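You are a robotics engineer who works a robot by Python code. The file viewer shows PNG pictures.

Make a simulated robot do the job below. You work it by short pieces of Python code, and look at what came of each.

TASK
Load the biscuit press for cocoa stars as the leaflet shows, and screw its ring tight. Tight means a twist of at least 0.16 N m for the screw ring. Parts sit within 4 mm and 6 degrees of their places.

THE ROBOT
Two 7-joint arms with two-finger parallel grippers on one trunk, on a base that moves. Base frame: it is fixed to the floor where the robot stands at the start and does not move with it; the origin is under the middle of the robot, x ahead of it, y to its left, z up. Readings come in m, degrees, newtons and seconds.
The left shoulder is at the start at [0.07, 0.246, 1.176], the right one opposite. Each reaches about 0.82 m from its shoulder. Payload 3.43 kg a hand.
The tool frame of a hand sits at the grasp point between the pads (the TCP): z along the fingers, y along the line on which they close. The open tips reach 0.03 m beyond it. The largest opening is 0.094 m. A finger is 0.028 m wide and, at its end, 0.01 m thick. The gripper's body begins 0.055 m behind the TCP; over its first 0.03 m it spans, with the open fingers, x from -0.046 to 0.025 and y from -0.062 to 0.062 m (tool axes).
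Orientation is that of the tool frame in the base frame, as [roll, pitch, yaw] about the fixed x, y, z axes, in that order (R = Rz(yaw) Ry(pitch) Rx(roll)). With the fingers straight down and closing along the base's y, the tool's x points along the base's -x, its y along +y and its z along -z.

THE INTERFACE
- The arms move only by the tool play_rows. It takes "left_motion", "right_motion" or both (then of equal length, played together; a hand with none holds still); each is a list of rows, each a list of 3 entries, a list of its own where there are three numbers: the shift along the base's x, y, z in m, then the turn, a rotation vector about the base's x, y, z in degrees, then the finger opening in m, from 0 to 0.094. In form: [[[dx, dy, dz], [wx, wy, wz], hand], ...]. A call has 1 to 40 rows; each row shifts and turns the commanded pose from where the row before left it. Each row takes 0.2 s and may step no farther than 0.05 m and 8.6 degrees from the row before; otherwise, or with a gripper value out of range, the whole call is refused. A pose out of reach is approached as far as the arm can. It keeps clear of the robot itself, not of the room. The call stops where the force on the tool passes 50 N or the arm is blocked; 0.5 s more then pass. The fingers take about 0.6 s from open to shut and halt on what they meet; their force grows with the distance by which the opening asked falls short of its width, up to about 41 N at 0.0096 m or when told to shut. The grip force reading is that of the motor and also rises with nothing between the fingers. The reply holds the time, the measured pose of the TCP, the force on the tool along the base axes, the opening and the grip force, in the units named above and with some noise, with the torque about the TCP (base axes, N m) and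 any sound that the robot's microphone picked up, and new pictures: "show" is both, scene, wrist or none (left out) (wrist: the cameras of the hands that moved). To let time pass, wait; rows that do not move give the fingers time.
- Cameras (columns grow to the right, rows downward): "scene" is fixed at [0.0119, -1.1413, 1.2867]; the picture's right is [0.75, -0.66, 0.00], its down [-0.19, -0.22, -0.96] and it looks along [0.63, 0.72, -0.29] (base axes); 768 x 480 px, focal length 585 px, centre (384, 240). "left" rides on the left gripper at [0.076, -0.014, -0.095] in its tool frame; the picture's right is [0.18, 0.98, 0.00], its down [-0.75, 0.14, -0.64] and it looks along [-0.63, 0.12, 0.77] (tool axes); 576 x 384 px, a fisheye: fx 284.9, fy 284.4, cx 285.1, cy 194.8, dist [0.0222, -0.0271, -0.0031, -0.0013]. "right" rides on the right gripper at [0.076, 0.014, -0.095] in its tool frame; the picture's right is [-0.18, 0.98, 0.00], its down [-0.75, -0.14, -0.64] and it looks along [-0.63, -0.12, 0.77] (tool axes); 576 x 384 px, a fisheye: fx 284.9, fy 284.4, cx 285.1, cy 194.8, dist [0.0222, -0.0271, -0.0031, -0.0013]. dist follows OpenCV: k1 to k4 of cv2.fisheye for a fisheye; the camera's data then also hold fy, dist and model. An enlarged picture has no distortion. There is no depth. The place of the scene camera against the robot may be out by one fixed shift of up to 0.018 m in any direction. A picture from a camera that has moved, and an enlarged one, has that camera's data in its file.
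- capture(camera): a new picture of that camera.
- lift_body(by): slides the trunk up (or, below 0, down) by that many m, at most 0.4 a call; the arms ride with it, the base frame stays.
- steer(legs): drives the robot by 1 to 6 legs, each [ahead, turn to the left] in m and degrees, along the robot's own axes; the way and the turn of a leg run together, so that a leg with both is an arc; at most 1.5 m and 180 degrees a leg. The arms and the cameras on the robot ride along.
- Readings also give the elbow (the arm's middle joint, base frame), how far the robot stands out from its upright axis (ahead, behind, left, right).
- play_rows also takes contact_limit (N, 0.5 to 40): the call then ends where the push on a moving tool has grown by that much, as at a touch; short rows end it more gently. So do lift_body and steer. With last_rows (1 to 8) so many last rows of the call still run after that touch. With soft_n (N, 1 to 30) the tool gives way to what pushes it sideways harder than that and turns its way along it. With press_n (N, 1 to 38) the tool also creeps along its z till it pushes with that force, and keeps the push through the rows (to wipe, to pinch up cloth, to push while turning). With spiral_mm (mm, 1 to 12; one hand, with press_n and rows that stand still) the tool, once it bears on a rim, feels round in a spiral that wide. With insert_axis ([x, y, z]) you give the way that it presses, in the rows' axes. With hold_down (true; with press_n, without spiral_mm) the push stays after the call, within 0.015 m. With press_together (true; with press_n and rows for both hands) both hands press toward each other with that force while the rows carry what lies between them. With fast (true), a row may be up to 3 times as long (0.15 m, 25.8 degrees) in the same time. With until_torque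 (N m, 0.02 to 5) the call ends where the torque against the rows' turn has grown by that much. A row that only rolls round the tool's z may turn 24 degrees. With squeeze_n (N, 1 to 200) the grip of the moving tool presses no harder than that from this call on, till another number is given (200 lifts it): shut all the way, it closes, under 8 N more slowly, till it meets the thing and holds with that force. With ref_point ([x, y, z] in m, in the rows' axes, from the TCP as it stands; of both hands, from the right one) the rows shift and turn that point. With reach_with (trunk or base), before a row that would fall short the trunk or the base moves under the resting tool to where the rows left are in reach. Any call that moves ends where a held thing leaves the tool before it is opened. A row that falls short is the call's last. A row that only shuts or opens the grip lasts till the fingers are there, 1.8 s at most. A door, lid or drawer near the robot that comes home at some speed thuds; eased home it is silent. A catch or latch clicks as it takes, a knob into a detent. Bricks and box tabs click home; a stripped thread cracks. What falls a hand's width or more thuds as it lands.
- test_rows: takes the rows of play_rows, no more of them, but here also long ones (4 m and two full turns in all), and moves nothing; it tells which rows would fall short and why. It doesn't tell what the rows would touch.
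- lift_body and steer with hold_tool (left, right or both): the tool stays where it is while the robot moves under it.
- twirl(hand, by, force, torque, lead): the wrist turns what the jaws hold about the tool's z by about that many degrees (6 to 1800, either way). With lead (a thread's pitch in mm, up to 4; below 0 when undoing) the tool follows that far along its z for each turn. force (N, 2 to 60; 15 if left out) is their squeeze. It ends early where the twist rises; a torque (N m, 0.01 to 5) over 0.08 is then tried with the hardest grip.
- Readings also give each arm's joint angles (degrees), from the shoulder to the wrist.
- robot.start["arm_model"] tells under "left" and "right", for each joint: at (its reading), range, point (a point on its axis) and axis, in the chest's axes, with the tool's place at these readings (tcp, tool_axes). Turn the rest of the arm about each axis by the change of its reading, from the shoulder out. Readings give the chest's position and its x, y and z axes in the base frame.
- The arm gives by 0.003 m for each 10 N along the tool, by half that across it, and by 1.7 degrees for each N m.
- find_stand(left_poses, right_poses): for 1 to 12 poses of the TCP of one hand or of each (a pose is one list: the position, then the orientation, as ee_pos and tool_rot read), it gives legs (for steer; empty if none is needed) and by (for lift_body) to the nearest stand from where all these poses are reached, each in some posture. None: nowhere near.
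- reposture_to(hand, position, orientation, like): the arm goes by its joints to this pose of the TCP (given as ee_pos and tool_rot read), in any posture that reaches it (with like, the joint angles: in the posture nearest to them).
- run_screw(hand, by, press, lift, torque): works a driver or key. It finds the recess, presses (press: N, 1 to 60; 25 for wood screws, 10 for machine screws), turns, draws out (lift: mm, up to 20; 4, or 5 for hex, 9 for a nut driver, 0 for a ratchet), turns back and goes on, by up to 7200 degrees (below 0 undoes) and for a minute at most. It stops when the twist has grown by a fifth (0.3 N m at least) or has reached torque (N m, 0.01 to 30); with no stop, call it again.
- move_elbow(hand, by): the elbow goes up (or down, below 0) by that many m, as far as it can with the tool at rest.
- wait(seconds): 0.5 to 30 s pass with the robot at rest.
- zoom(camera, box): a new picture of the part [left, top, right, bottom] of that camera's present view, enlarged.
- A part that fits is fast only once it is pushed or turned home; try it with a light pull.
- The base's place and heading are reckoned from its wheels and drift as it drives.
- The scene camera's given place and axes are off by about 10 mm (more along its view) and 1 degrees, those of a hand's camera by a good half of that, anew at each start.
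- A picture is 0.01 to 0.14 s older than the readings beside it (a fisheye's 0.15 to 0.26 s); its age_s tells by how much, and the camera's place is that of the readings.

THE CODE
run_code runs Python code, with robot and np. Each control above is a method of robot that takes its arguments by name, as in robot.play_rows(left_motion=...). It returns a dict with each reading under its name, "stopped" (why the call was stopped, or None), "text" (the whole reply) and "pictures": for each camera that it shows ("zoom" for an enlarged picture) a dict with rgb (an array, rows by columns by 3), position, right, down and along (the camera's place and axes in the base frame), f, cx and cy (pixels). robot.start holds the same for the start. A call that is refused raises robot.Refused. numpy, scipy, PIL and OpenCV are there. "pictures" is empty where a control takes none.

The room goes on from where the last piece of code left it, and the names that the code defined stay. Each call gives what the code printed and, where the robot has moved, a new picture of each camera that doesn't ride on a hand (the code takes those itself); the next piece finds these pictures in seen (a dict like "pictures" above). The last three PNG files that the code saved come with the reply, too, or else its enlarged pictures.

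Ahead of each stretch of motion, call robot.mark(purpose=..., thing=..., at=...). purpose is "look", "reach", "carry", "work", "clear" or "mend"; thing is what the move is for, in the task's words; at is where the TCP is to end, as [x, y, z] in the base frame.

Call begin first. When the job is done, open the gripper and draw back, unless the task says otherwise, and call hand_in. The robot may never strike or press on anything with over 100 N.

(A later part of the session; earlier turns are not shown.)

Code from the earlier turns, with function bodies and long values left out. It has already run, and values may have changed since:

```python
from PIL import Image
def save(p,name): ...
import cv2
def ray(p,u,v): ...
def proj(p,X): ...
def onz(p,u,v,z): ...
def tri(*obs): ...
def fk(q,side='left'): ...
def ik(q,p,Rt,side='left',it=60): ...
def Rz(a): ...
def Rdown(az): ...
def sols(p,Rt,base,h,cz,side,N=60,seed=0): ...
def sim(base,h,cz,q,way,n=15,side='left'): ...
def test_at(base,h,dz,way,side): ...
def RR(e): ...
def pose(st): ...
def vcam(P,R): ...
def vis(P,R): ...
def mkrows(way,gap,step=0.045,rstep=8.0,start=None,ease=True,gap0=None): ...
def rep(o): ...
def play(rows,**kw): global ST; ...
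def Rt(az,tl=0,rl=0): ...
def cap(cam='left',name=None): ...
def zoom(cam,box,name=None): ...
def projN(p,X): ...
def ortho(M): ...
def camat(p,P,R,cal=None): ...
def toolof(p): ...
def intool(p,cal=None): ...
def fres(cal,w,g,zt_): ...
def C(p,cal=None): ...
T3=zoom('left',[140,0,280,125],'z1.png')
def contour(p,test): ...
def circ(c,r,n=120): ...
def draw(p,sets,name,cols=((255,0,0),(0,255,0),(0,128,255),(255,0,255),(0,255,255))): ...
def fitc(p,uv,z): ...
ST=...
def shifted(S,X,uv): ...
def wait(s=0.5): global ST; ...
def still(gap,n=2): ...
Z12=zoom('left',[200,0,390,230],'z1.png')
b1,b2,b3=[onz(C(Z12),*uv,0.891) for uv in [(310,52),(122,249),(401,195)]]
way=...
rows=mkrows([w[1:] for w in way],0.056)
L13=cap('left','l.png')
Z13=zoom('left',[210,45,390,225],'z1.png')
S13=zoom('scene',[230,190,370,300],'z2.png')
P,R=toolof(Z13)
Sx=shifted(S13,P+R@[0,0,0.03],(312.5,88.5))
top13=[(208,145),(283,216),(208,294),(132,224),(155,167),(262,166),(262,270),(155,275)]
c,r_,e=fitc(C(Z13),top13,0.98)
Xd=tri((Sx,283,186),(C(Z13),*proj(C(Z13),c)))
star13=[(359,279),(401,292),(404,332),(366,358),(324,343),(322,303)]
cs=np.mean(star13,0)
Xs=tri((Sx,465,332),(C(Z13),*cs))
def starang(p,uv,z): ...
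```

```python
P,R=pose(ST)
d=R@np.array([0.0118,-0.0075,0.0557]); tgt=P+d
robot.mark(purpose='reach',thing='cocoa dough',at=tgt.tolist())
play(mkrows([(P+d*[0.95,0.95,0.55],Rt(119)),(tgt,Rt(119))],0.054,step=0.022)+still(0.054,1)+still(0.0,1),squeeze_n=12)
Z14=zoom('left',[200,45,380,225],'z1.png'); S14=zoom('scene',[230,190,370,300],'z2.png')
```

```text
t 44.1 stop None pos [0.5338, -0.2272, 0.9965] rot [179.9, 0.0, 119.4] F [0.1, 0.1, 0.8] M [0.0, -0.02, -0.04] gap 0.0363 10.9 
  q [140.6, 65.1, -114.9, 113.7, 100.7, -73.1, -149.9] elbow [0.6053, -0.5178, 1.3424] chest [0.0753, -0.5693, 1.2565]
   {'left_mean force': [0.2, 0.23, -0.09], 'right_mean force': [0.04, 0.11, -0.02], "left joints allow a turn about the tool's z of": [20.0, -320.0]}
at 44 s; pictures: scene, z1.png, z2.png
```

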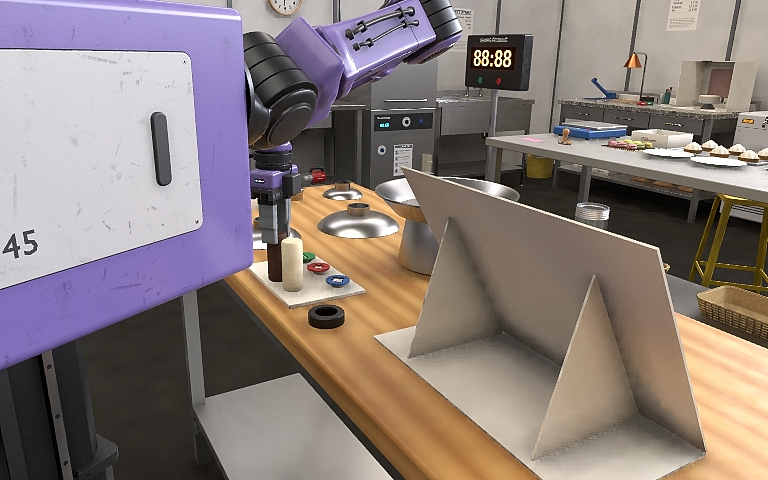

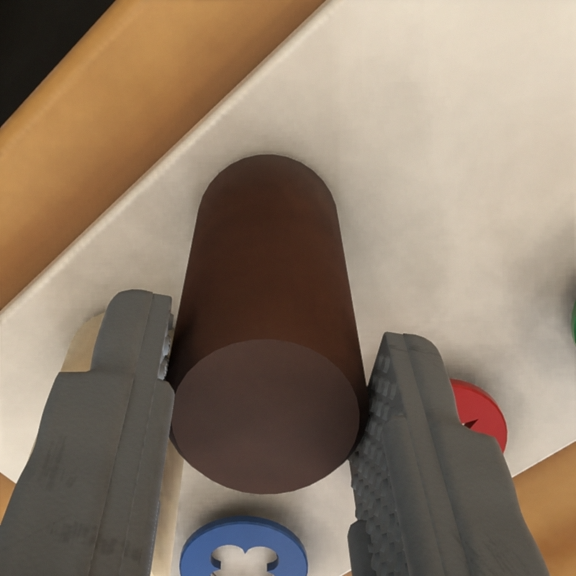

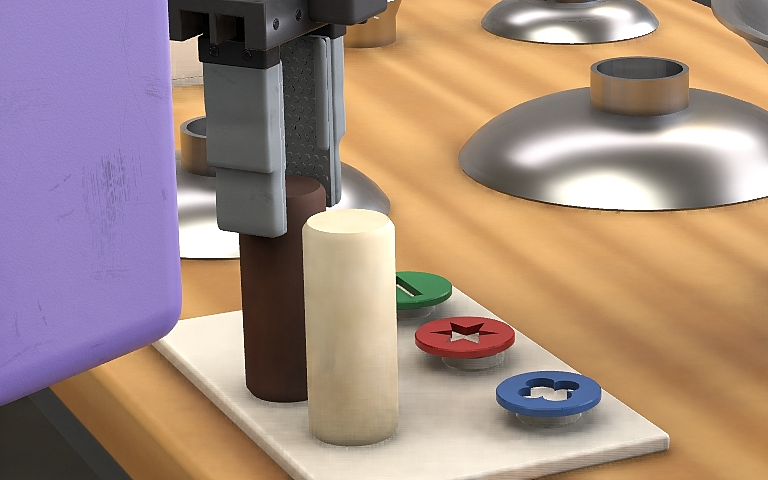

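```python
print(fitc(intool(Z14),[(266,339),(359,418),(266,494),(174,408),(202,360),(330,360)],0.0165),fitc(intool(Z14),[(268,155),(232,165),(305,165),(207,190),(330,192)],0.106))
P,R=pose(ST)
robot.mark(purpose='carry',thing='cocoa dough',at=[0.855,-0.67,1.109])
rows=mkrows([(P+[0.004,0.002,0.12],Rt(119)),([0.66,-0.32,1.205],Rt(119)),([0.83,-0.60,1.215],Rt(119)),([0.8548,-0.6695,1.197],Rt(119))],0.0,step=0.04)+still(0.0,3)
tr=robot.test_rows(left_motion=rows); print(len(rows),tr['text'])
if 'every row' in tr['text']:
    play(rows)
    Z15=zoom('left',[235,30,355,200],'z1.png'); S15=zoom('scene',[535,130,663,230],'z2.png'); Z15b=zoom('left',[255,40,340,125],'z3.png')
```

```text
(array([-0.    ,  0.0001,  0.0165]), np.float64(0.01601), 0.00012) (array([-0.0016,  0.0006,  0.106 ]), np.float64(0.01801), 4e-05)
22 every row is in reach
t 48.6 stop None pos [0.8572, -0.6708, 1.2] rot [-180.0, 0.0, 118.9] F [0.0, -0.7, -0.7] M [-0.02, 0.0, -0.01] gap 0.0364 10.8 
  q [120.4, 20.8, -85.9, 66.6, 91.9, -106.8, -41.6] elbow [0.5264, -0.7313, 1.3811] chest [0.0754, -0.5692, 1.2563]
   {'left_mean force': [0.38, -0.61, -1.68], 'right_mean force': [-0.35, -0.03, -0.25], "left joints allow a turn about the tool's z of": [130.0, -210.0]}
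at 49 s; pictures: scene, z1.png, z2.png, z3.png
```

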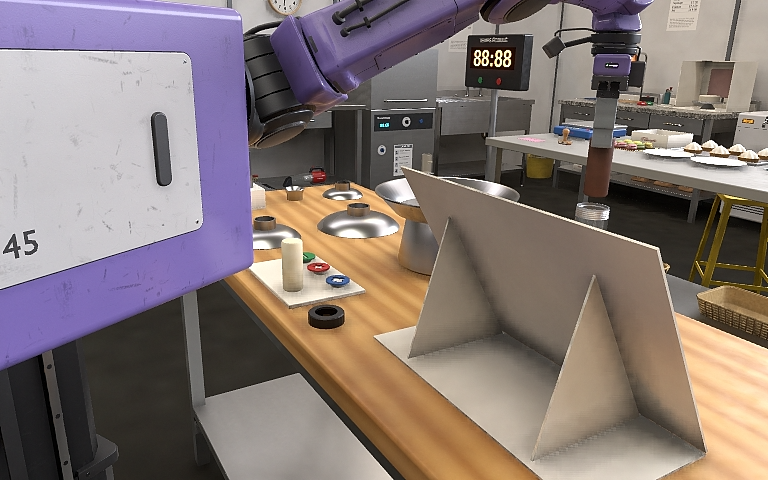

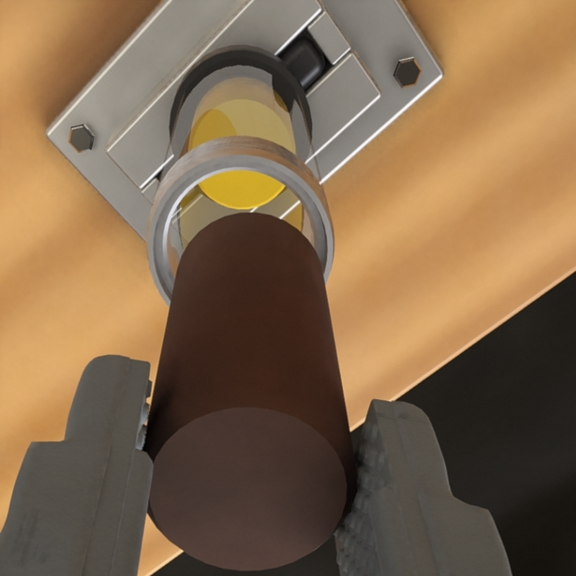

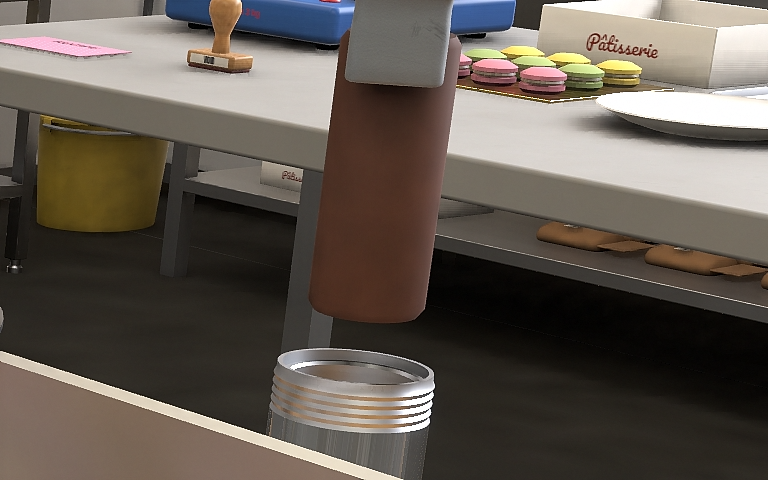

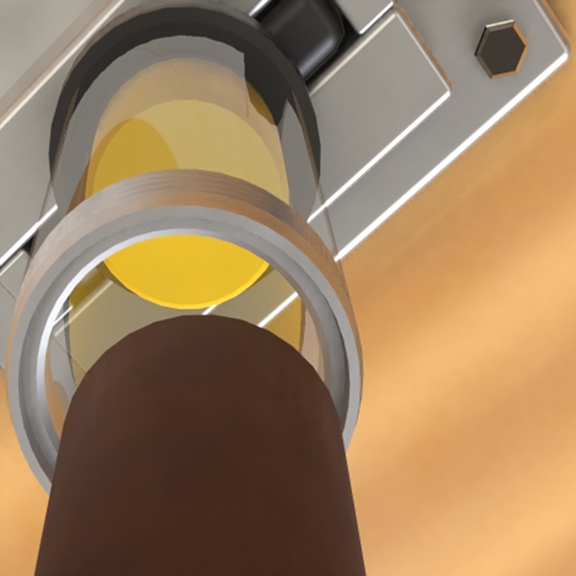

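```python
P,R=toolof(Z15)
rim=fitc(intool(Z15b),[(7,385),(187,204),(360,385),(346,448),(48,491),(60,255),(310,255)],0.1233); print(rim)
db=fitc(intool(Z15b),[(200,315),(130,334),(270,331),(85,378),(322,380)],0.106); print(db)
Sx=shifted(S15,P+R@db[0],(367.5,304.5))
Xb=tri((Sx,355.5,366.5),(C(Z15b),*proj(intool(Z15b),rim[0]))); print(Xb,R.T@(Xb[0]-P))
```

```text
(array([ 0.0003, -0.0025,  0.1233]), np.float64(0.02397), 0.00014)
(array([-0.0015,  0.0005,  0.106 ]), np.float64(0.01799), 4e-05)
(array([ 0.8549, -0.6719,  1.073 ]), [0.0005, 0.0005]) [-0.0002 -0.0024  0.1263]
at 49 s; pictures: none, as the robot has not moved
```

```python
P,R=pose(ST)
d=R@np.array([0.0014,-0.0028,0]); d[2]=0
play(mkrows([(P+d+[0,0,-0.008],R),(P+d+[0,0,-0.0905],R)],0.0,step=0.012)+still(0.0),contact_limit=5)
Z16=zoom('left',[220,55,350,205],'z1.png'); S16=zoom('scene',[535,150,663,230],'z2.png')
```

```text
t 52.8 stop None pos [0.8526, -0.6706, 1.1082] rot [179.9, 0.1, 118.8] F [-0.4, 0.7, -1.2] M [-0.03, 0.02, 0.04] gap 0.0364 10.7 
  q [111.6, 20.4, -79.8, 73.3, 94.0, -95.4, -50.6] elbow [0.529, -0.7477, 1.349] chest [0.0748, -0.569, 1.255]
   {'left_mean force': [0.65, -0.4, -1.48], 'right_mean force': [0.0, 0.08, 0.02], "left joints allow a turn about the tool's z of": [120.0, -220.0]}
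at 53 s; pictures: scene, z1.png, z2.png
```

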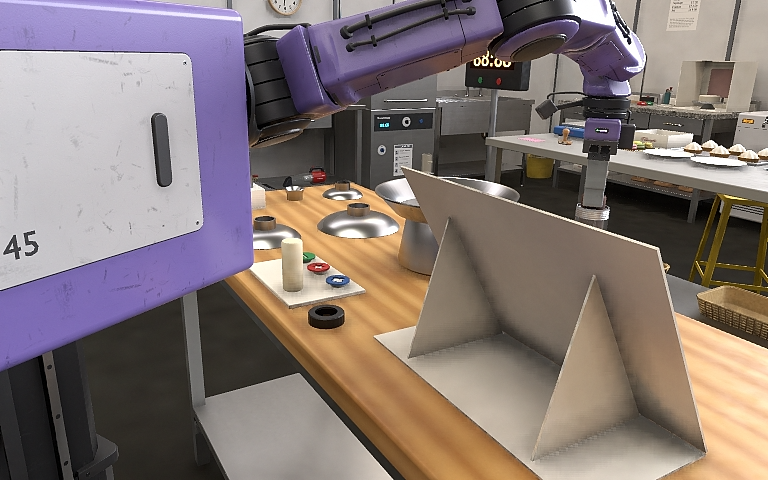

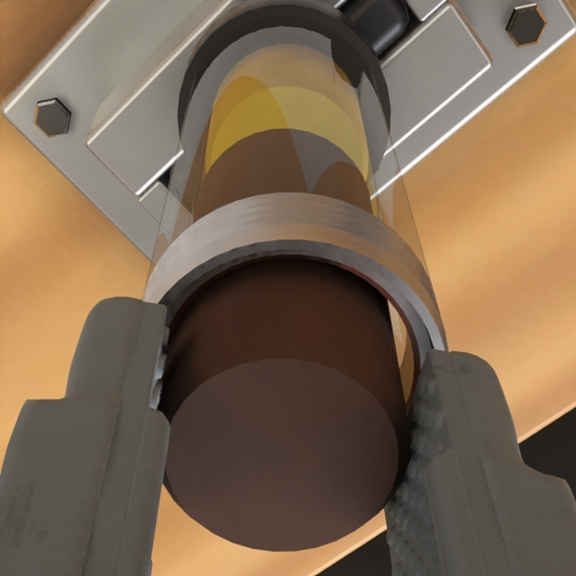

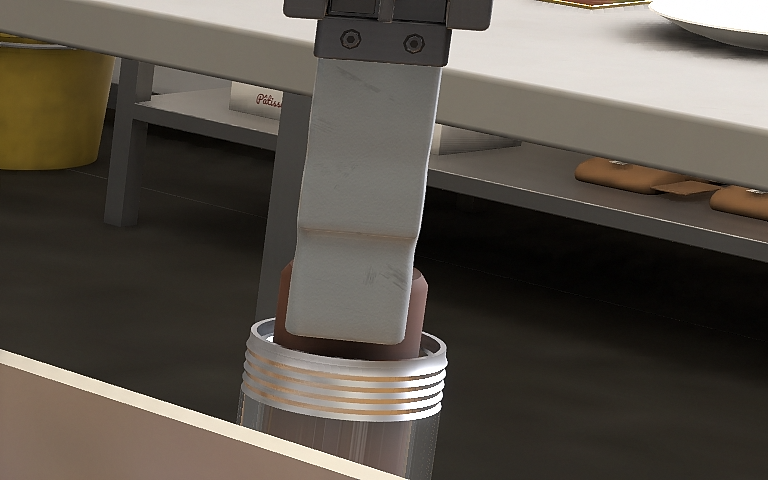

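```python
robot.mark(purpose='clear',thing='cocoa dough',at=list(ST['left_ee_pos']))
play(still(0.058,4))
Z17=zoom('left',[230,95,340,205],'z1.png'); S17=zoom('scene',[535,170,663,240],'z2.png'); Z17b=zoom('left',[220,55,350,205],'z3.png')
print(fitc(C(Z13),[(299,315),(366,258),(426,310),(360,374),(318,275),(315,355),(408,275)],0.9014))
for az in (119,179,239):
    way=[('up',[0.84,-0.63,1.15],Rt(125)),('mid',[0.70,-0.38,1.13],Rt((az+119)/2+20)),('pre',[0.617,-0.25,1.02],Rt(az)),('grasp',[0.614,-0.247,0.93],Rt(az))]
    sim((0.0753,-0.5694),-71.4,1.2565,ST['left_joint angles'],way)
```

```text
t 54.0 stop None pos [0.8525, -0.6708, 1.1082] rot [179.9, -0.1, 118.9] F [-0.4, -0.1, -0.2] M [-0.04, -0.02, 0.02] gap 0.0583 0.1 
  q [111.7, 20.3, -79.8, 73.5, 93.9, -95.4, -50.6] elbow [0.529, -0.7465, 1.3461] chest [0.0744, -0.5689, 1.255]
   {'left_mean force': [-0.11, 0.02, -0.31], 'right_mean force': [-0.04, 0.27, 0.02], "left joints allow a turn about the tool's z of": [120.0, -220.0]}
(array([ 0.6139, -0.2471,  0.9014]), np.float64(0.02156), 0.00057)
up       [117.  20. -85.  79.  93. -99. -49.] 0.0 elbow [ 0.52 -0.74  1.37]
mid      [ 120.   33. -103.  109.   95.  -93.  -84.] 0.0 elbow [ 0.56 -0.68  1.38]
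pre      [ 120.   60.  -99.  107.  104.  -83. -132.] 0.0 elbow [ 0.62 -0.57  1.32]
grasp    [ 119.   68.  -87.  102.  104.  -68. -139.] 0.0001 elbow [ 0.62 -0.53  1.29]
up       [117.  20. -85.  79.  93. -99. -49.] 0.0 elbow [ 0.52 -0.74  1.37]
mid      [ 121.   33. -103.  109.   95.  -93.  -54.] 0.0 elbow [ 0.56 -0.68  1.38]
pre      [ 122.   60. -101.  107.  103.  -82.  -72.] 0.0 elbow [ 0.61 -0.57  1.32]
grasp    [122.  68. -89. 102. 102. -67. -79.] 0.0 elbow [ 0.62 -0.53  1.3 ]
up       [117.  20. -85.  79.  93. -99. -49.] 0.0 elbow [ 0.52 -0.74  1.37]
mid      [ 121.   33. -103.  109.   94.  -92.  -24.] 0.0 elbow [ 0.56 -0.68  1.38]
pre      [ 124.   60. -102.  107.  102.  -81.  -13.] 0.0 elbow [ 0.61 -0.56  1.33]
grasp    [124.  68. -90. 102. 101. -66. -20.] 0.0 elbow [ 0.62 -0.53  1.3 ]
at 54 s; pictures: scene, z1.png, z2.png, z3.png
```

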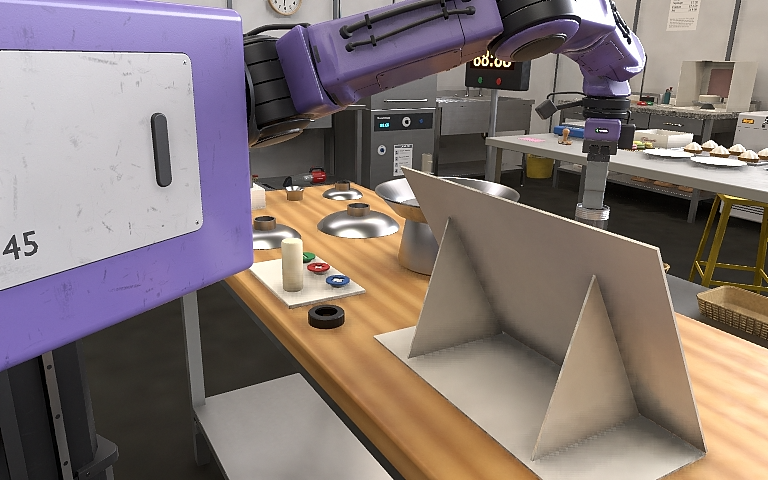

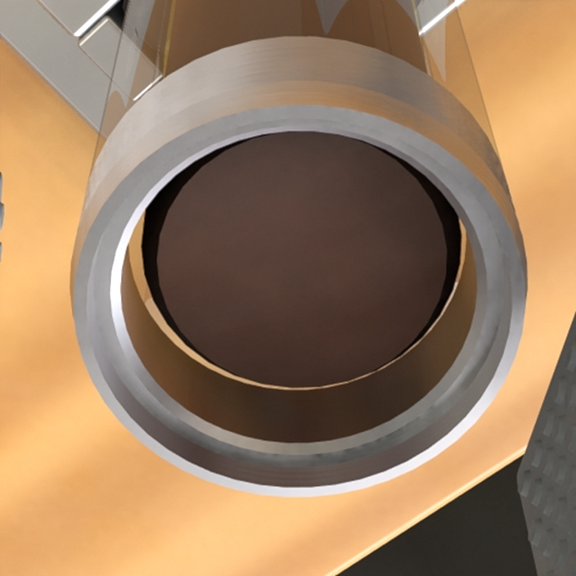

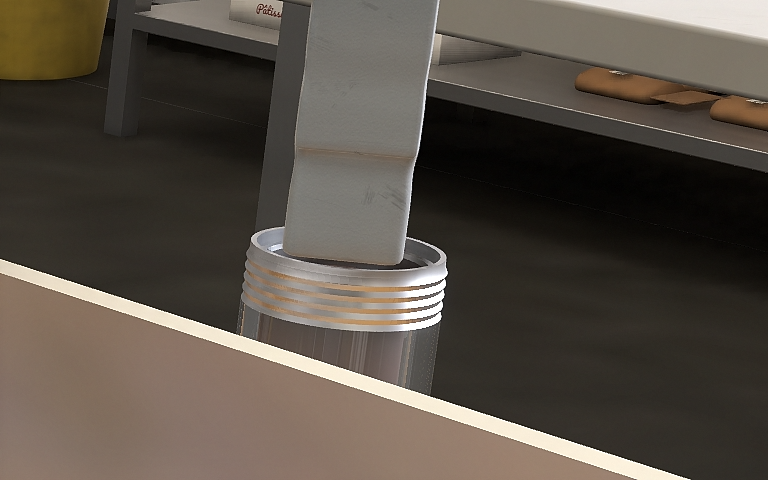

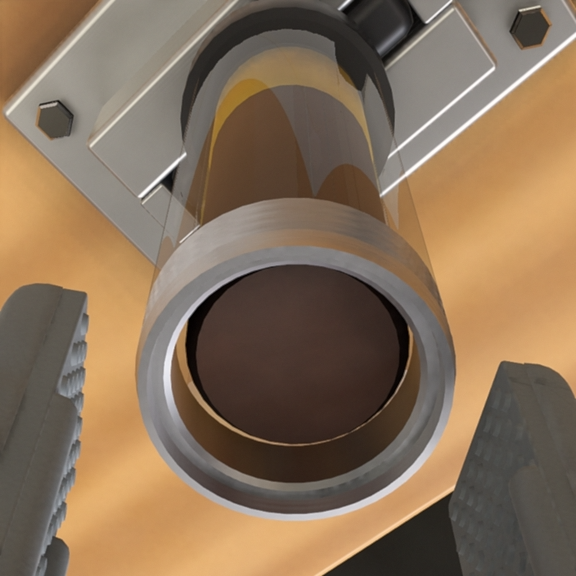

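```python
o17=fitc(intool(Z17),[(75,305),(300,105),(525,300),(302,496),(135,170),(465,168),(140,434),(465,432)],0.032); i17=fitc(intool(Z17),[(87,303),(512,300),(302,487),(150,428),(455,425)],0.032); print(o17,i17)
robot.mark(purpose='reach',thing='red star disc',at=[0.614,-0.247,0.929])
play(mkrows([([0.84,-0.63,1.15],Rt(119)),([0.69,-0.38,1.135],Rt(119)),([0.622,-0.256,1.04],Rt(119)),([0.615,-0.247,0.952],Rt(119))],0.058,step=0.04)+still(0.058,3))
Z18=zoom('left',[215,80,365,210],'z1.png'); S18=zoom('scene',[255,215,383,295],'z2.png')
```

```text
(array([0.0012, 0.002 , 0.032 ]), np.float64(0.02336), 0.00014) (array([0.0013, 0.002 , 0.032 ]), np.float64(0.02202), 0.00022)
t 58.1 stop None pos [0.6152, -0.2456, 0.9512] rot [-179.8, 0.2, 118.8] F [0.4, -0.3, -1.0] M [-0.01, -0.01, -0.02] gap 0.0583 0.1 
  q [121.4, 66.7, -91.5, 102.4, 102.8, -71.6, -137.3] elbow [0.6162, -0.539, 1.3019] chest [0.0738, -0.5703, 1.2557]
   {'left_mean force': [0.33, 0.6, -0.75], 'right_mean force': [0.05, 0.12, 0.04], "left joints allow a turn about the tool's z of": [30.0, -310.0]}
at 58 s; pictures: scene, z1.png, z2.png
```

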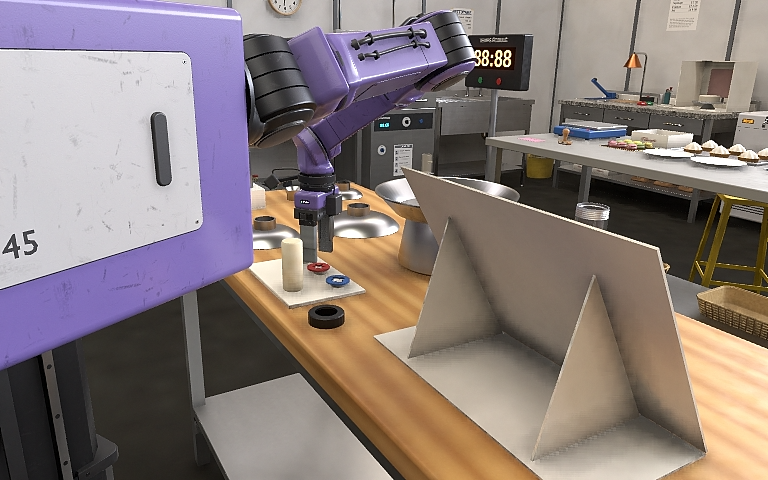

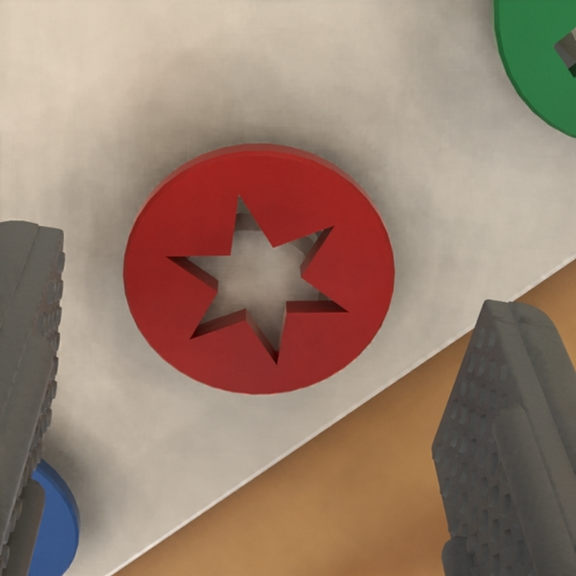

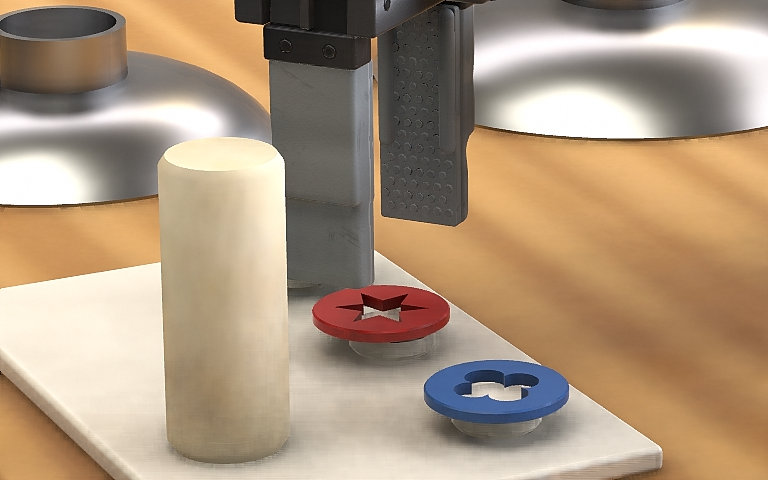

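```python
P,R=toolof(Z18)
Sx=shifted(S18,P+R@[0,0.029,0.03],(418.5,221.5))
print(proj(Sx,P+R@[0.0134,0.029,0.03]),proj(Sx,P+R@[-0.0134,0.029,0.03]),proj(Sx,P+R@[-0.0134,-0.029,0.03]))
star18=[(240,193),(334,225),(349,312),(277,365),(189,339),(165,256)]
c,a,aa,rr=starang(C(Z18),star18,0.9014); print(c,a,aa,rr)
Xs=tri((Sx,381,308),(C(Z18),*proj(C(Z18),c))); print(Xs,R.T@(Xs[0]-P),P)
print(fitc(intool(Z18),[(124,272),(395,270),(260,394),(165,358),(355,358)],0.0505), fitc(intool(Z18),[(260,143),(190,162),(330,162),(150,197),(370,198)],0.0535))
print(tri((C(Z13),*cs),(C(Z18),*proj(C(Z18),c))))
im=Image.fromarray(S18['rgb']).crop((290,190,490,380)).resize((1000,950),Image.BICUBIC); im.save('z1.png')
```

```text
[381.7241 217.2314] [455.3175 225.6046] [377.1497 279.6574]
[ 0.6159 -0.2454  0.9014] 20.27693698673691 [19.4432 20.769  20.2923 20.2033 20.3667 20.5863] 0.015590334521399345
(array([ 0.6157, -0.2454,  0.9008]), [0.0004, 0.0004]) [-0.0004 -0.0006  0.0501] [ 0.616  -0.2445  0.951 ]
(array([-0.0007, -0.0003,  0.0505]), np.float64(0.02174), 7e-05) (array([-0.0003, -0.0003,  0.0535]), np.float64(0.02127), 4e-05)
(array([ 0.6196, -0.2503,  0.8899]), [0.0002, 0.0002])
at 58 s; pictures: z1.png
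```

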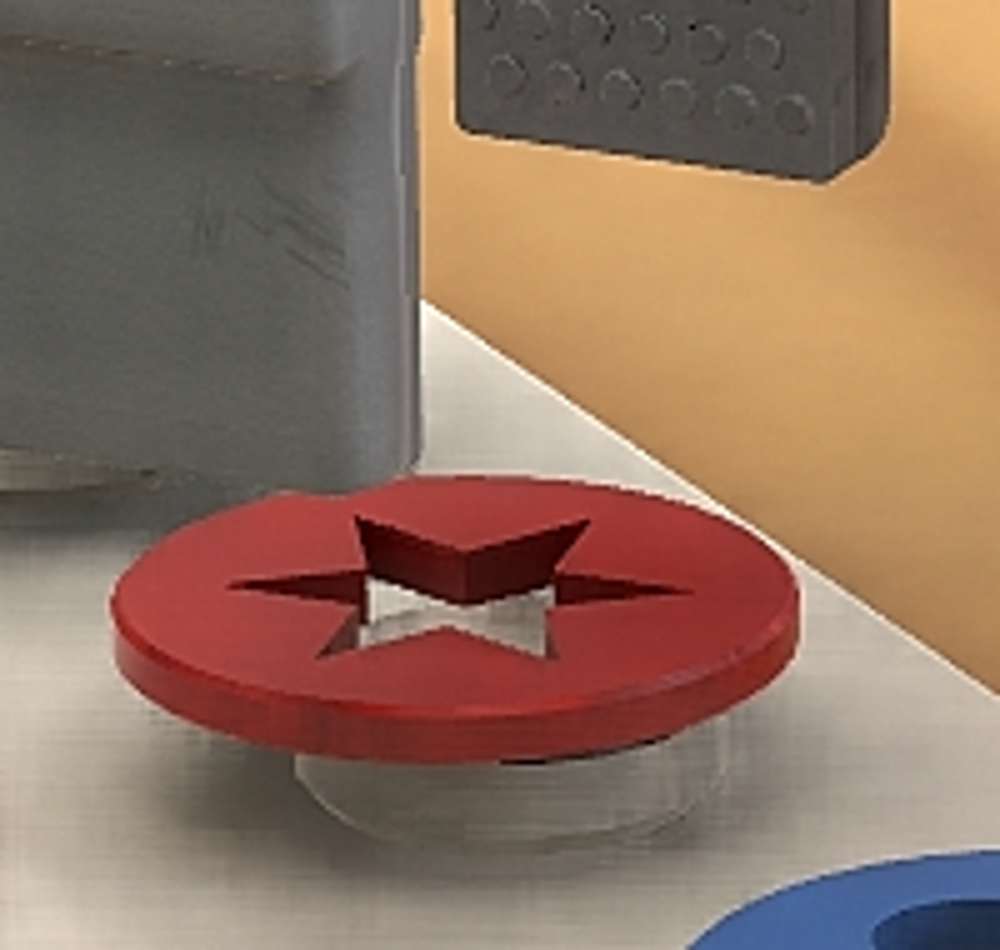

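```python
P,R=pose(ST)
play(mkrows([(P+R@np.array([-0.0004,-0.0004,0.0236]),Rt(118.9))],0.058,step=0.012)+still(0.058,2))
Z19=zoom('left',[215,80,365,210],'z1.png'); S19=zoom('scene',[255,215,383,295])
im=Image.fromarray(S19['rgb']).crop((290,240,490,380)).resize((1000,700),Image.BICUBIC); im.save('z2.png')
```

```text
t 59.2 stop None pos [0.616, -0.2447, 0.9282] rot [-179.8, 0.2, 118.8] F [0.2, 0.0, 0.8] M [0.02, 0.02, -0.02] gap 0.0583 0.0 
  q [121.6, 68.7, -88.4, 100.8, 102.2, -67.8, -138.6] elbow [0.6163, -0.533, 1.2953] chest [0.0739, -0.5701, 1.2557]
   {'left_mean force': [0.29, 0.06, 0.15], 'right_mean force': [0.19, 0.14, 0.32], "left joints allow a turn about the tool's z of": [30.0, -310.0]}
at 59 s; pictures: scene, z1.png, z2.png
```

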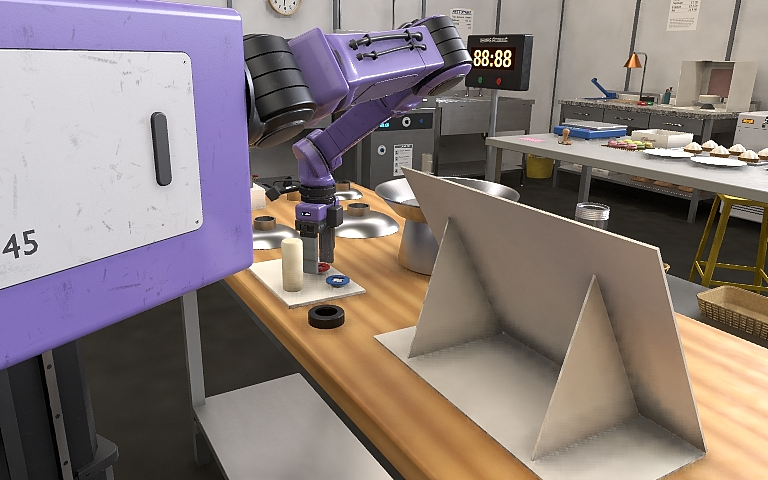

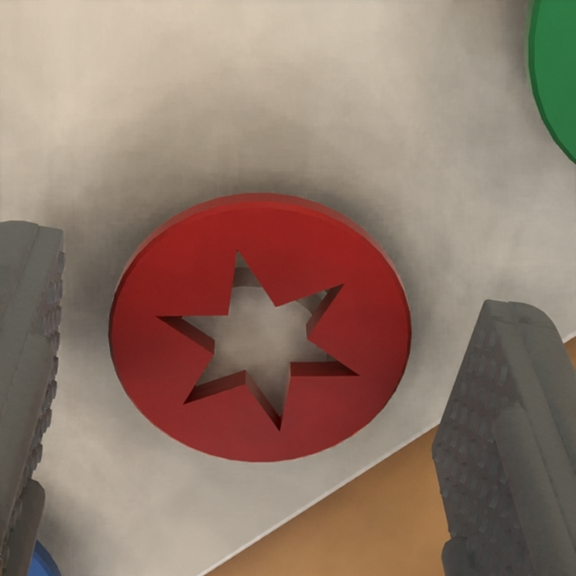

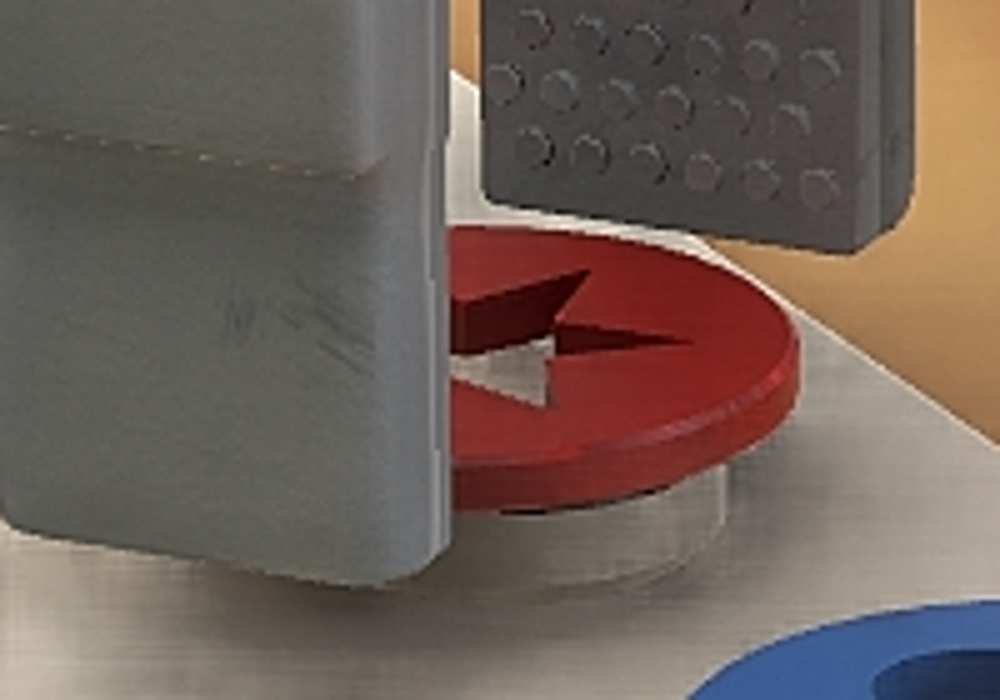

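```python
P,R=toolof(Z19)
Sx=shifted(S19,P+R@[0,0.029,0.03],(290+(482+856)/10-0.4,240+(203+255)/10-0.4))
star19=[(237,249),(345,283),(360,375),(281,432),(183,404),(155,317)]
c,a,aa,rr=starang(C(Z19),star19,0.901); print(c,a,aa,rr)
Xs=tri((Sx,381.2,307.2),(C(Z19),*proj(C(Z19),c))); print(Xs,R.T@(Xs[0]-P),P)
for z in (0.026,0.027,0.028): print(starang(intool(Z19),star19,z))
print(starang(intool(Z18),star18,0.0501))
```

```text
[ 0.6156 -0.2462  0.901 ] 20.61058736156209 [20.3648 20.4617 20.7906 20.6601 20.3191 21.0674] 0.015555640685584628
(array([ 0.6155, -0.246 ,  0.9016]), [0.0002, 0.0002]) [ 0.0011 -0.0004  0.0282] [ 0.6164 -0.2467  0.9298]
(array([ 0.0027, -0.0007,  0.026 ]), np.float64(-21.65060790309496), array([38.4757, 38.5585, 38.2221, 38.2175, 38.7076, 37.915 ]), np.float64(0.015186090771937383))
(array([ 0.002 , -0.0006,  0.027 ]), np.float64(-21.65060790309495), array([38.4757, 38.5585, 38.2221, 38.2175, 38.7076, 37.915 ]), np.float64(0.01531125832996909))
(array([ 0.0014, -0.0005,  0.028 ]), np.float64(-21.650607903094954), array([38.4757, 38.5585, 38.2221, 38.2175, 38.7076, 37.915 ]), np.float64(0.015436425888000796))
(array([-0.0008, -0.0004,  0.0501]), np.float64(-21.289619664052946), array([39.4697, 38.2774, 38.7138, 38.7306, 38.6767, 38.3948]), np.float64(0.01563320419766269))
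at 59 s; pictures: none, as the robot has not moved
```

```python
P,R=pose(ST)
d=R@np.array([0.0008,-0.0003,0.0011])
play([[d.tolist(),[0,0,0],0.05],[[0,0,0],[0,0,0],0.05],[[0,0,0],[0,0,0],0.0]]+still(0.0,1),squeeze_n=12)
Z20=zoom('left',[215,80,365,210],'z1.png'); S20=zoom('scene',[255,215,383,295])
im=Image.fromarray(S20['rgb']).crop((290,240,490,380)).resize((1000,700),Image.BICUBIC); im.save('z2.png')
```

```text
t 61.3 stop None pos [0.6149, -0.2469, 0.9275] rot [179.8, -0.1, 118.8] F [0.2, -0.4, 0.9] M [-0.01, -0.01, -0.03] gap 0.0434 10.1 
  q [121.6, 68.6, -88.2, 101.2, 102.6, -67.1, -139.4] elbow [0.6163, -0.533, 1.2953] chest [0.0738, -0.5702, 1.2557]
   {'left_mean force': [-0.06, -0.17, 0.06], 'right_mean force': [0.2, 0.02, -0.07], "left joints allow a turn about the tool's z of": [30.0, -310.0]}
at 61 s; pictures: scene, z1.png, z2.png
```

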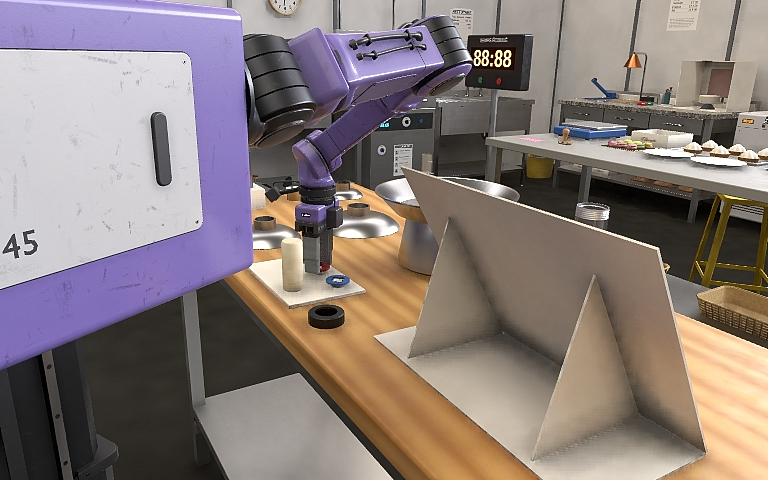

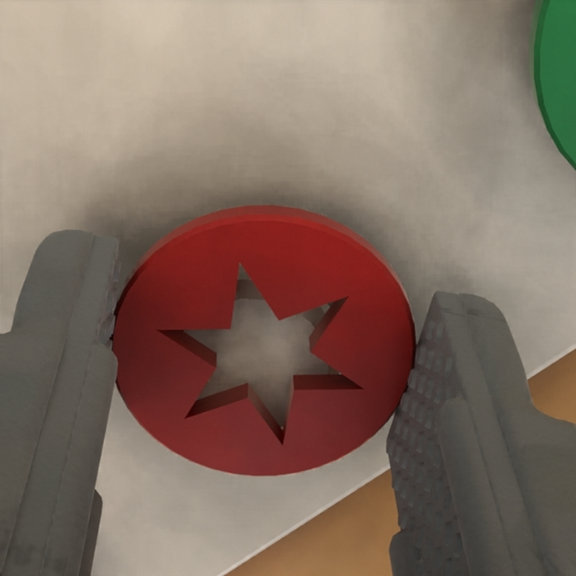

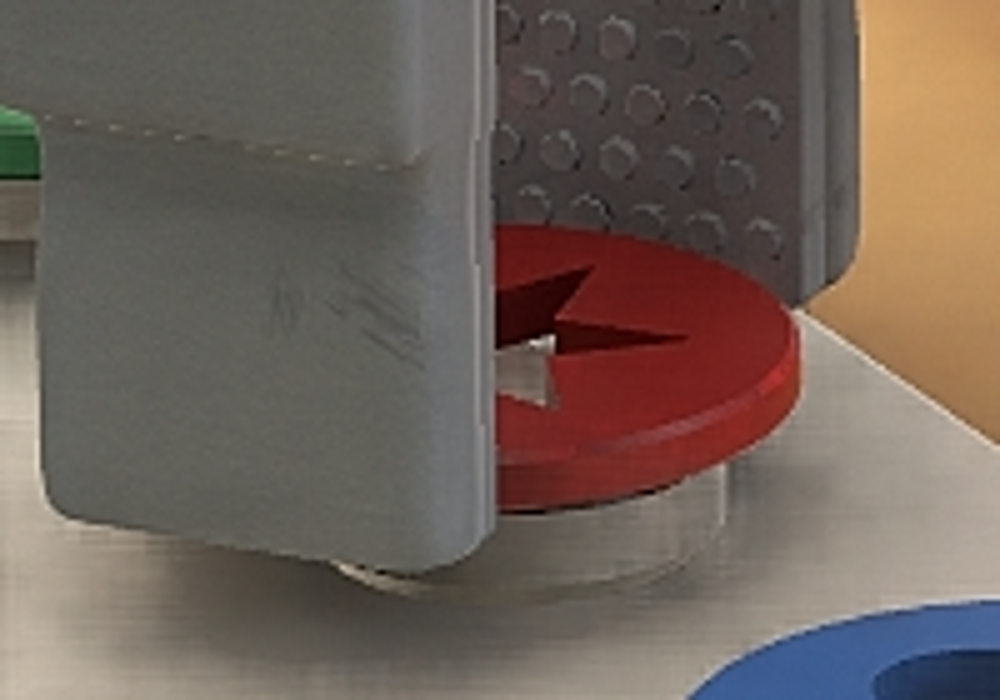

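```python
star20=[(240,261),(349,296),(364,389),(283,445),(185,417),(157,329)]
print(starang(intool(Z20),star20,0.027))
P,R=pose(ST)
robot.mark(purpose='carry',thing='red star disc',at=[0.854,-0.669,1.106])
rows=mkrows([(P+[0.003,-0.003,0.10],Rt(119)),([0.69,-0.37,1.135],Rt(119)),([0.835,-0.625,1.145],Rt(119)),([0.8537,-0.669,1.115],Rt(119))],0.0,step=0.04)+still(0.0,3)
play(rows)
Z21=zoom('left',[215,80,365,210],'z1.png'); S21=zoom('scene',[535,170,663,240],'z2.png')
```

```text
(array([-0.    ,  0.0002,  0.027 ]), np.float64(-21.337715310495835), array([38.6596, 38.6704, 38.8415, 38.6998, 38.6503, 38.4521]), np.float64(0.015653465320272574))
t 65.4 stop None pos [0.852, -0.6683, 1.1127] rot [-179.8, 0.1, 119.3] F [-0.5, -0.1, 0.7] M [0.0, 0.01, 0.0] gap 0.0434 10.7 
  q [111.8, 20.5, -80.4, 73.4, 94.5, -96.3, -50.1] elbow [0.5302, -0.7492, 1.3473] chest [0.0744, -0.5695, 1.2566]
   {'left_mean force': [0.17, -0.64, -0.4], 'right_mean force': [0.36, 0.15, 0.11], "left joints allow a turn about the tool's z of": [120.0, -220.0]}
at 65 s; pictures: scene, z1.png, z2.png
```

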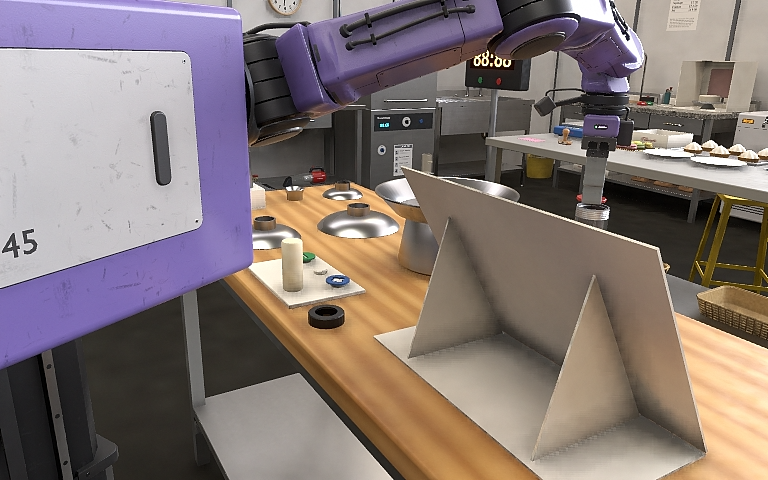

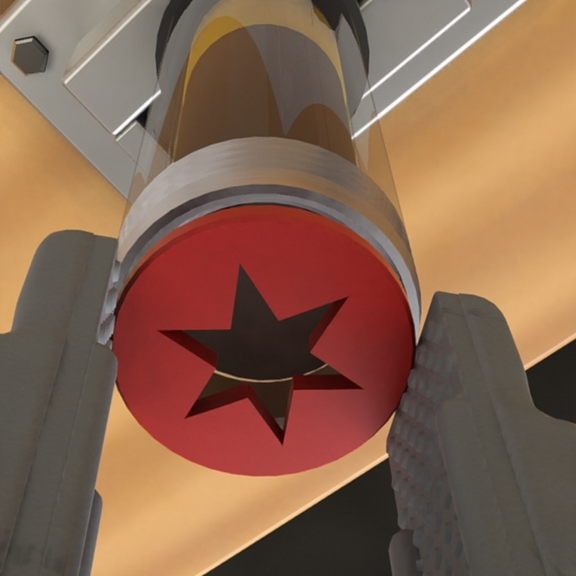

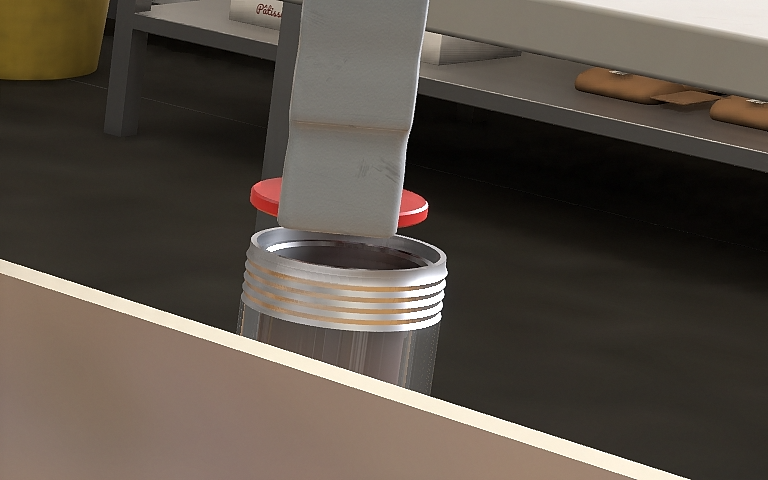

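```python
Z21b=zoom('left',[230,95,340,205],'z1.png')
im=Image.fromarray(S21['rgb']).crop((230,160,470,300)).resize((1200,700),Image.BICUBIC); im.save('z2.png')
print(fitc(intool(Z21),[(262,185),(190,202),(135,247),(340,203),(395,252),(419,310)],0.040))
print(toolof(Z21)[0],toolof(Z17)[0])
```

```text
(array([-0.0034,  0.0009,  0.04  ]), np.float64(0.0238), 0.00014)
[ 0.853  -0.6683  1.1142] [ 0.853  -0.6709  1.1079]
at 65 s; pictures: z1.png, z2.png
```

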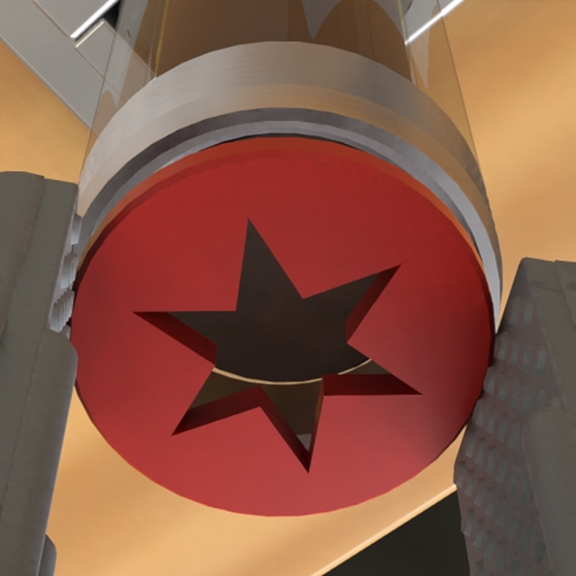

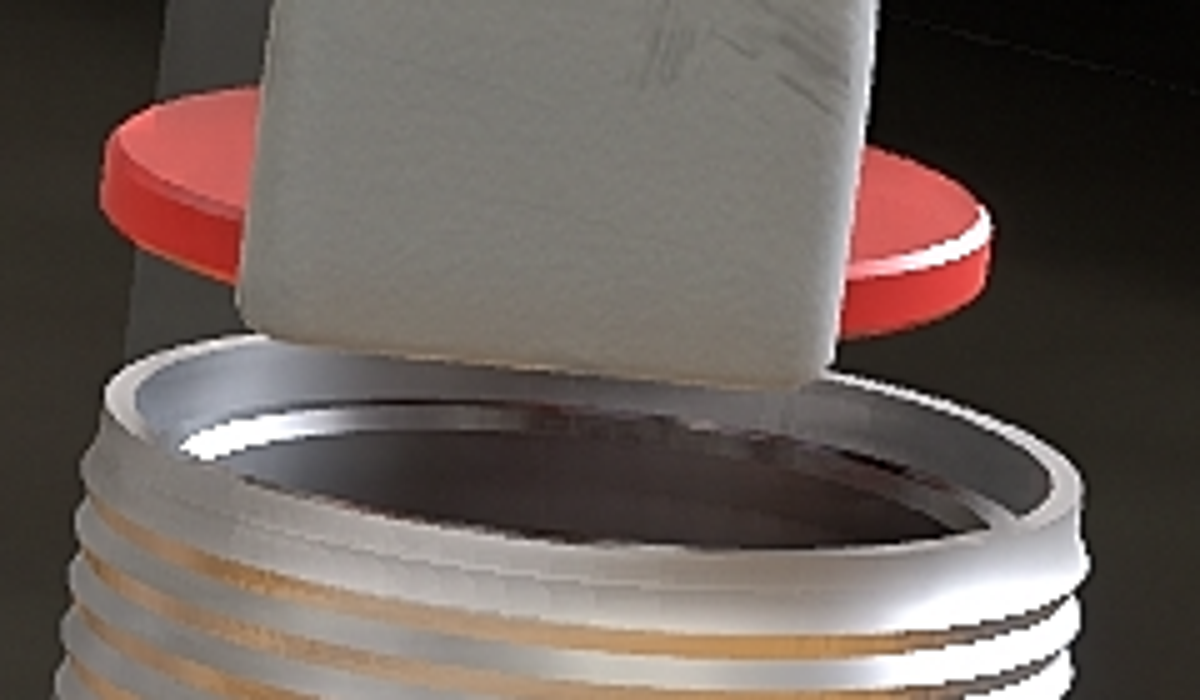

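```python
P,R=pose(ST)
d=R@np.array([-0.0034,0.0007,0.0068])
play([[(d/2).tolist(),[0,0,0],0.0]]*2+still(0.0,3))
def look2():
    Z=zoom('left',[230,95,340,205],'z1.png'); S=zoom('scene',[535,170,663,240])
    Image.fromarray(S['rgb']).crop((230,160,470,300)).resize((1200,700),Image.BICUBIC).save('z2.png'); print(toolof(Z)[0]); return Z,S
Z22,S22=look2()
```

```text
t 66.5 stop None pos [0.8532, -0.6702, 1.1059] rot [-179.7, 0.1, 119.3] F [0.6, 0.0, 0.5] M [0.01, -0.02, -0.02] gap 0.0434 10.5 
  q [111.1, 21.0, -79.7, 72.5, 94.5, -95.7, -49.9] elbow [0.5301, -0.7492, 1.3461] chest [0.0746, -0.5695, 1.2566]
   {'left_mean force': [0.41, -0.05, -0.05], 'right_mean force': [-0.29, -0.37, 0.03], "left joints allow a turn about the tool's z of": [120.0, -220.0]}
[ 0.8568 -0.6706  1.1077]
at 67 s; pictures: scene, z1.png, z2.png
```

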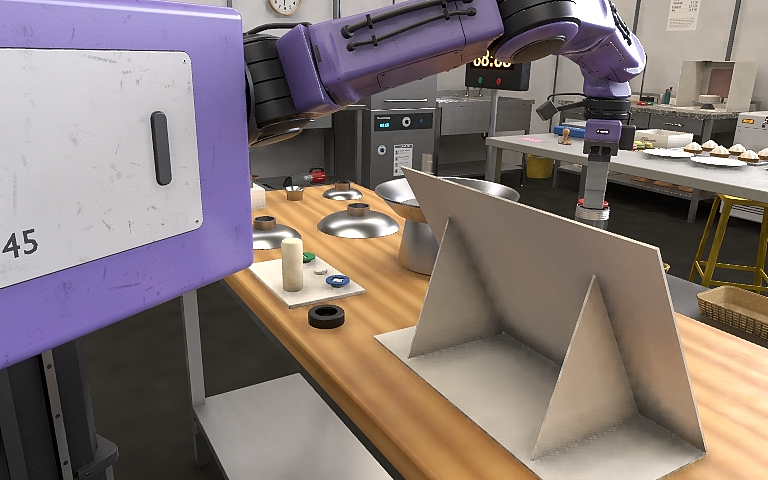

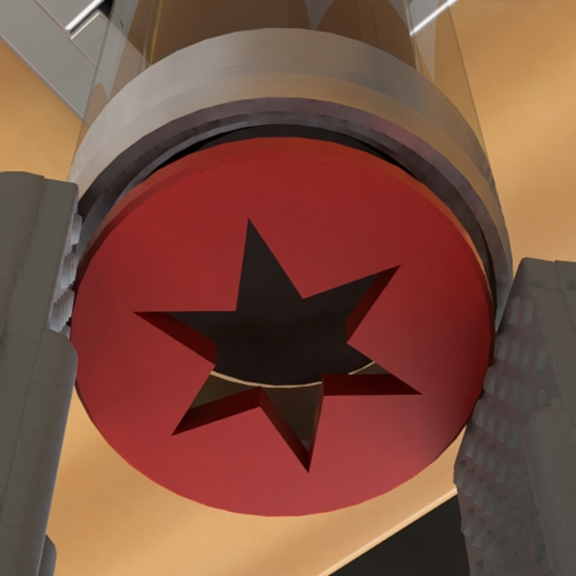

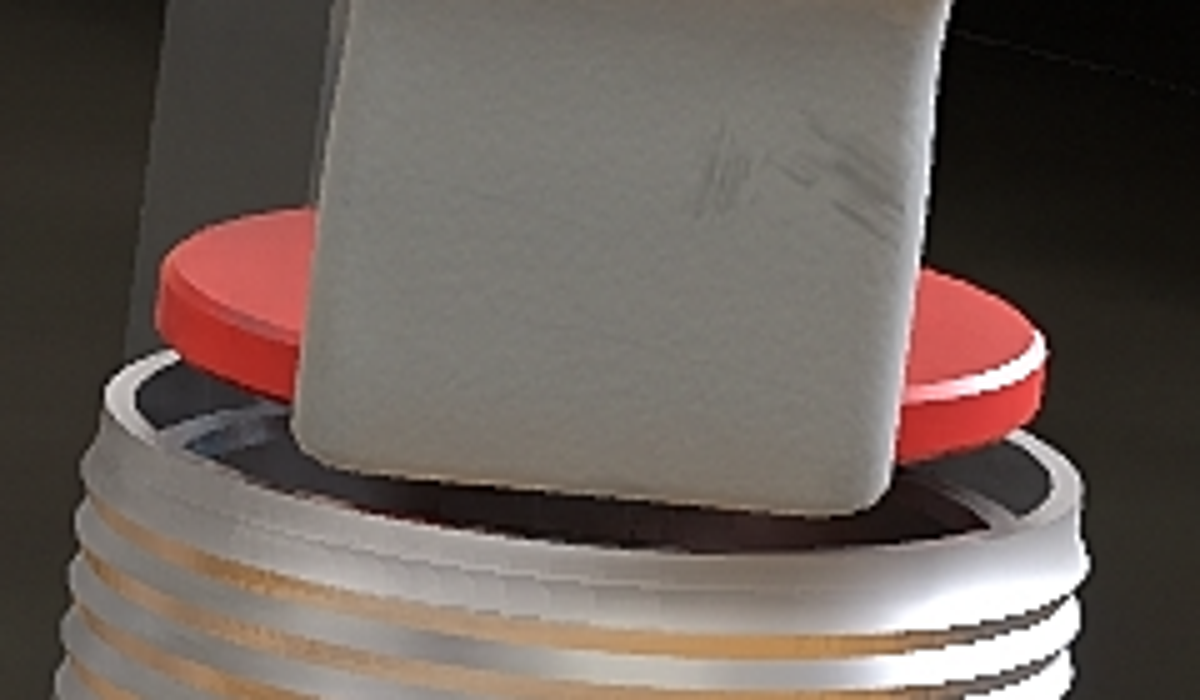

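```python
rim22=[(293,97),(200,113),(120,168),(80,215),(400,120),(470,180),(505,255)]
f=fitc(intool(Z22),rim22,0.0345); print(f)
dsc=[(283,139),(200,155),(130,203),(90,258),(370,156),(440,206),(480,265)]
g=fitc(intool(Z22),dsc,0.0305); print(g)
print(starang(intool(Z22),[(248,217),(402,263),(423,394),(309,474),(171,435),(132,312)],0.027))
big=dict(Z22); k=2
big.update(rgb=cv2.resize(np.clip((Z22['rgb']/255.)**0.7*255,0,255).astype(np.uint8),None,fx=k,fy=k,interpolation=cv2.INTER_CUBIC),f=Z22['f']*k,cx=Z22['cx']*k+0.5,cy=Z22['cy']*k+0.5)
draw(intool(big),[circ([0,0.0002,0.0345],0.0239,60),circ([0,0.0002,0.0345],0.0224,60),circ([0,0.0002,0.0305],0.0217,60)],'z1.png')
```

```text
(array([0.0008, 0.0007, 0.0345]), np.float64(0.02336), 0.0002)
(array([0.0005, 0.0004, 0.0305]), np.float64(0.02107), 0.00013)
(array([-0.0001,  0.0002,  0.027 ]), np.float64(-21.634497154679746), array([38.391 , 38.2439, 38.255 , 38.6708, 38.5689, 38.0635]), np.float64(0.01571191836024596))
at 67 s; pictures: z1.png
```

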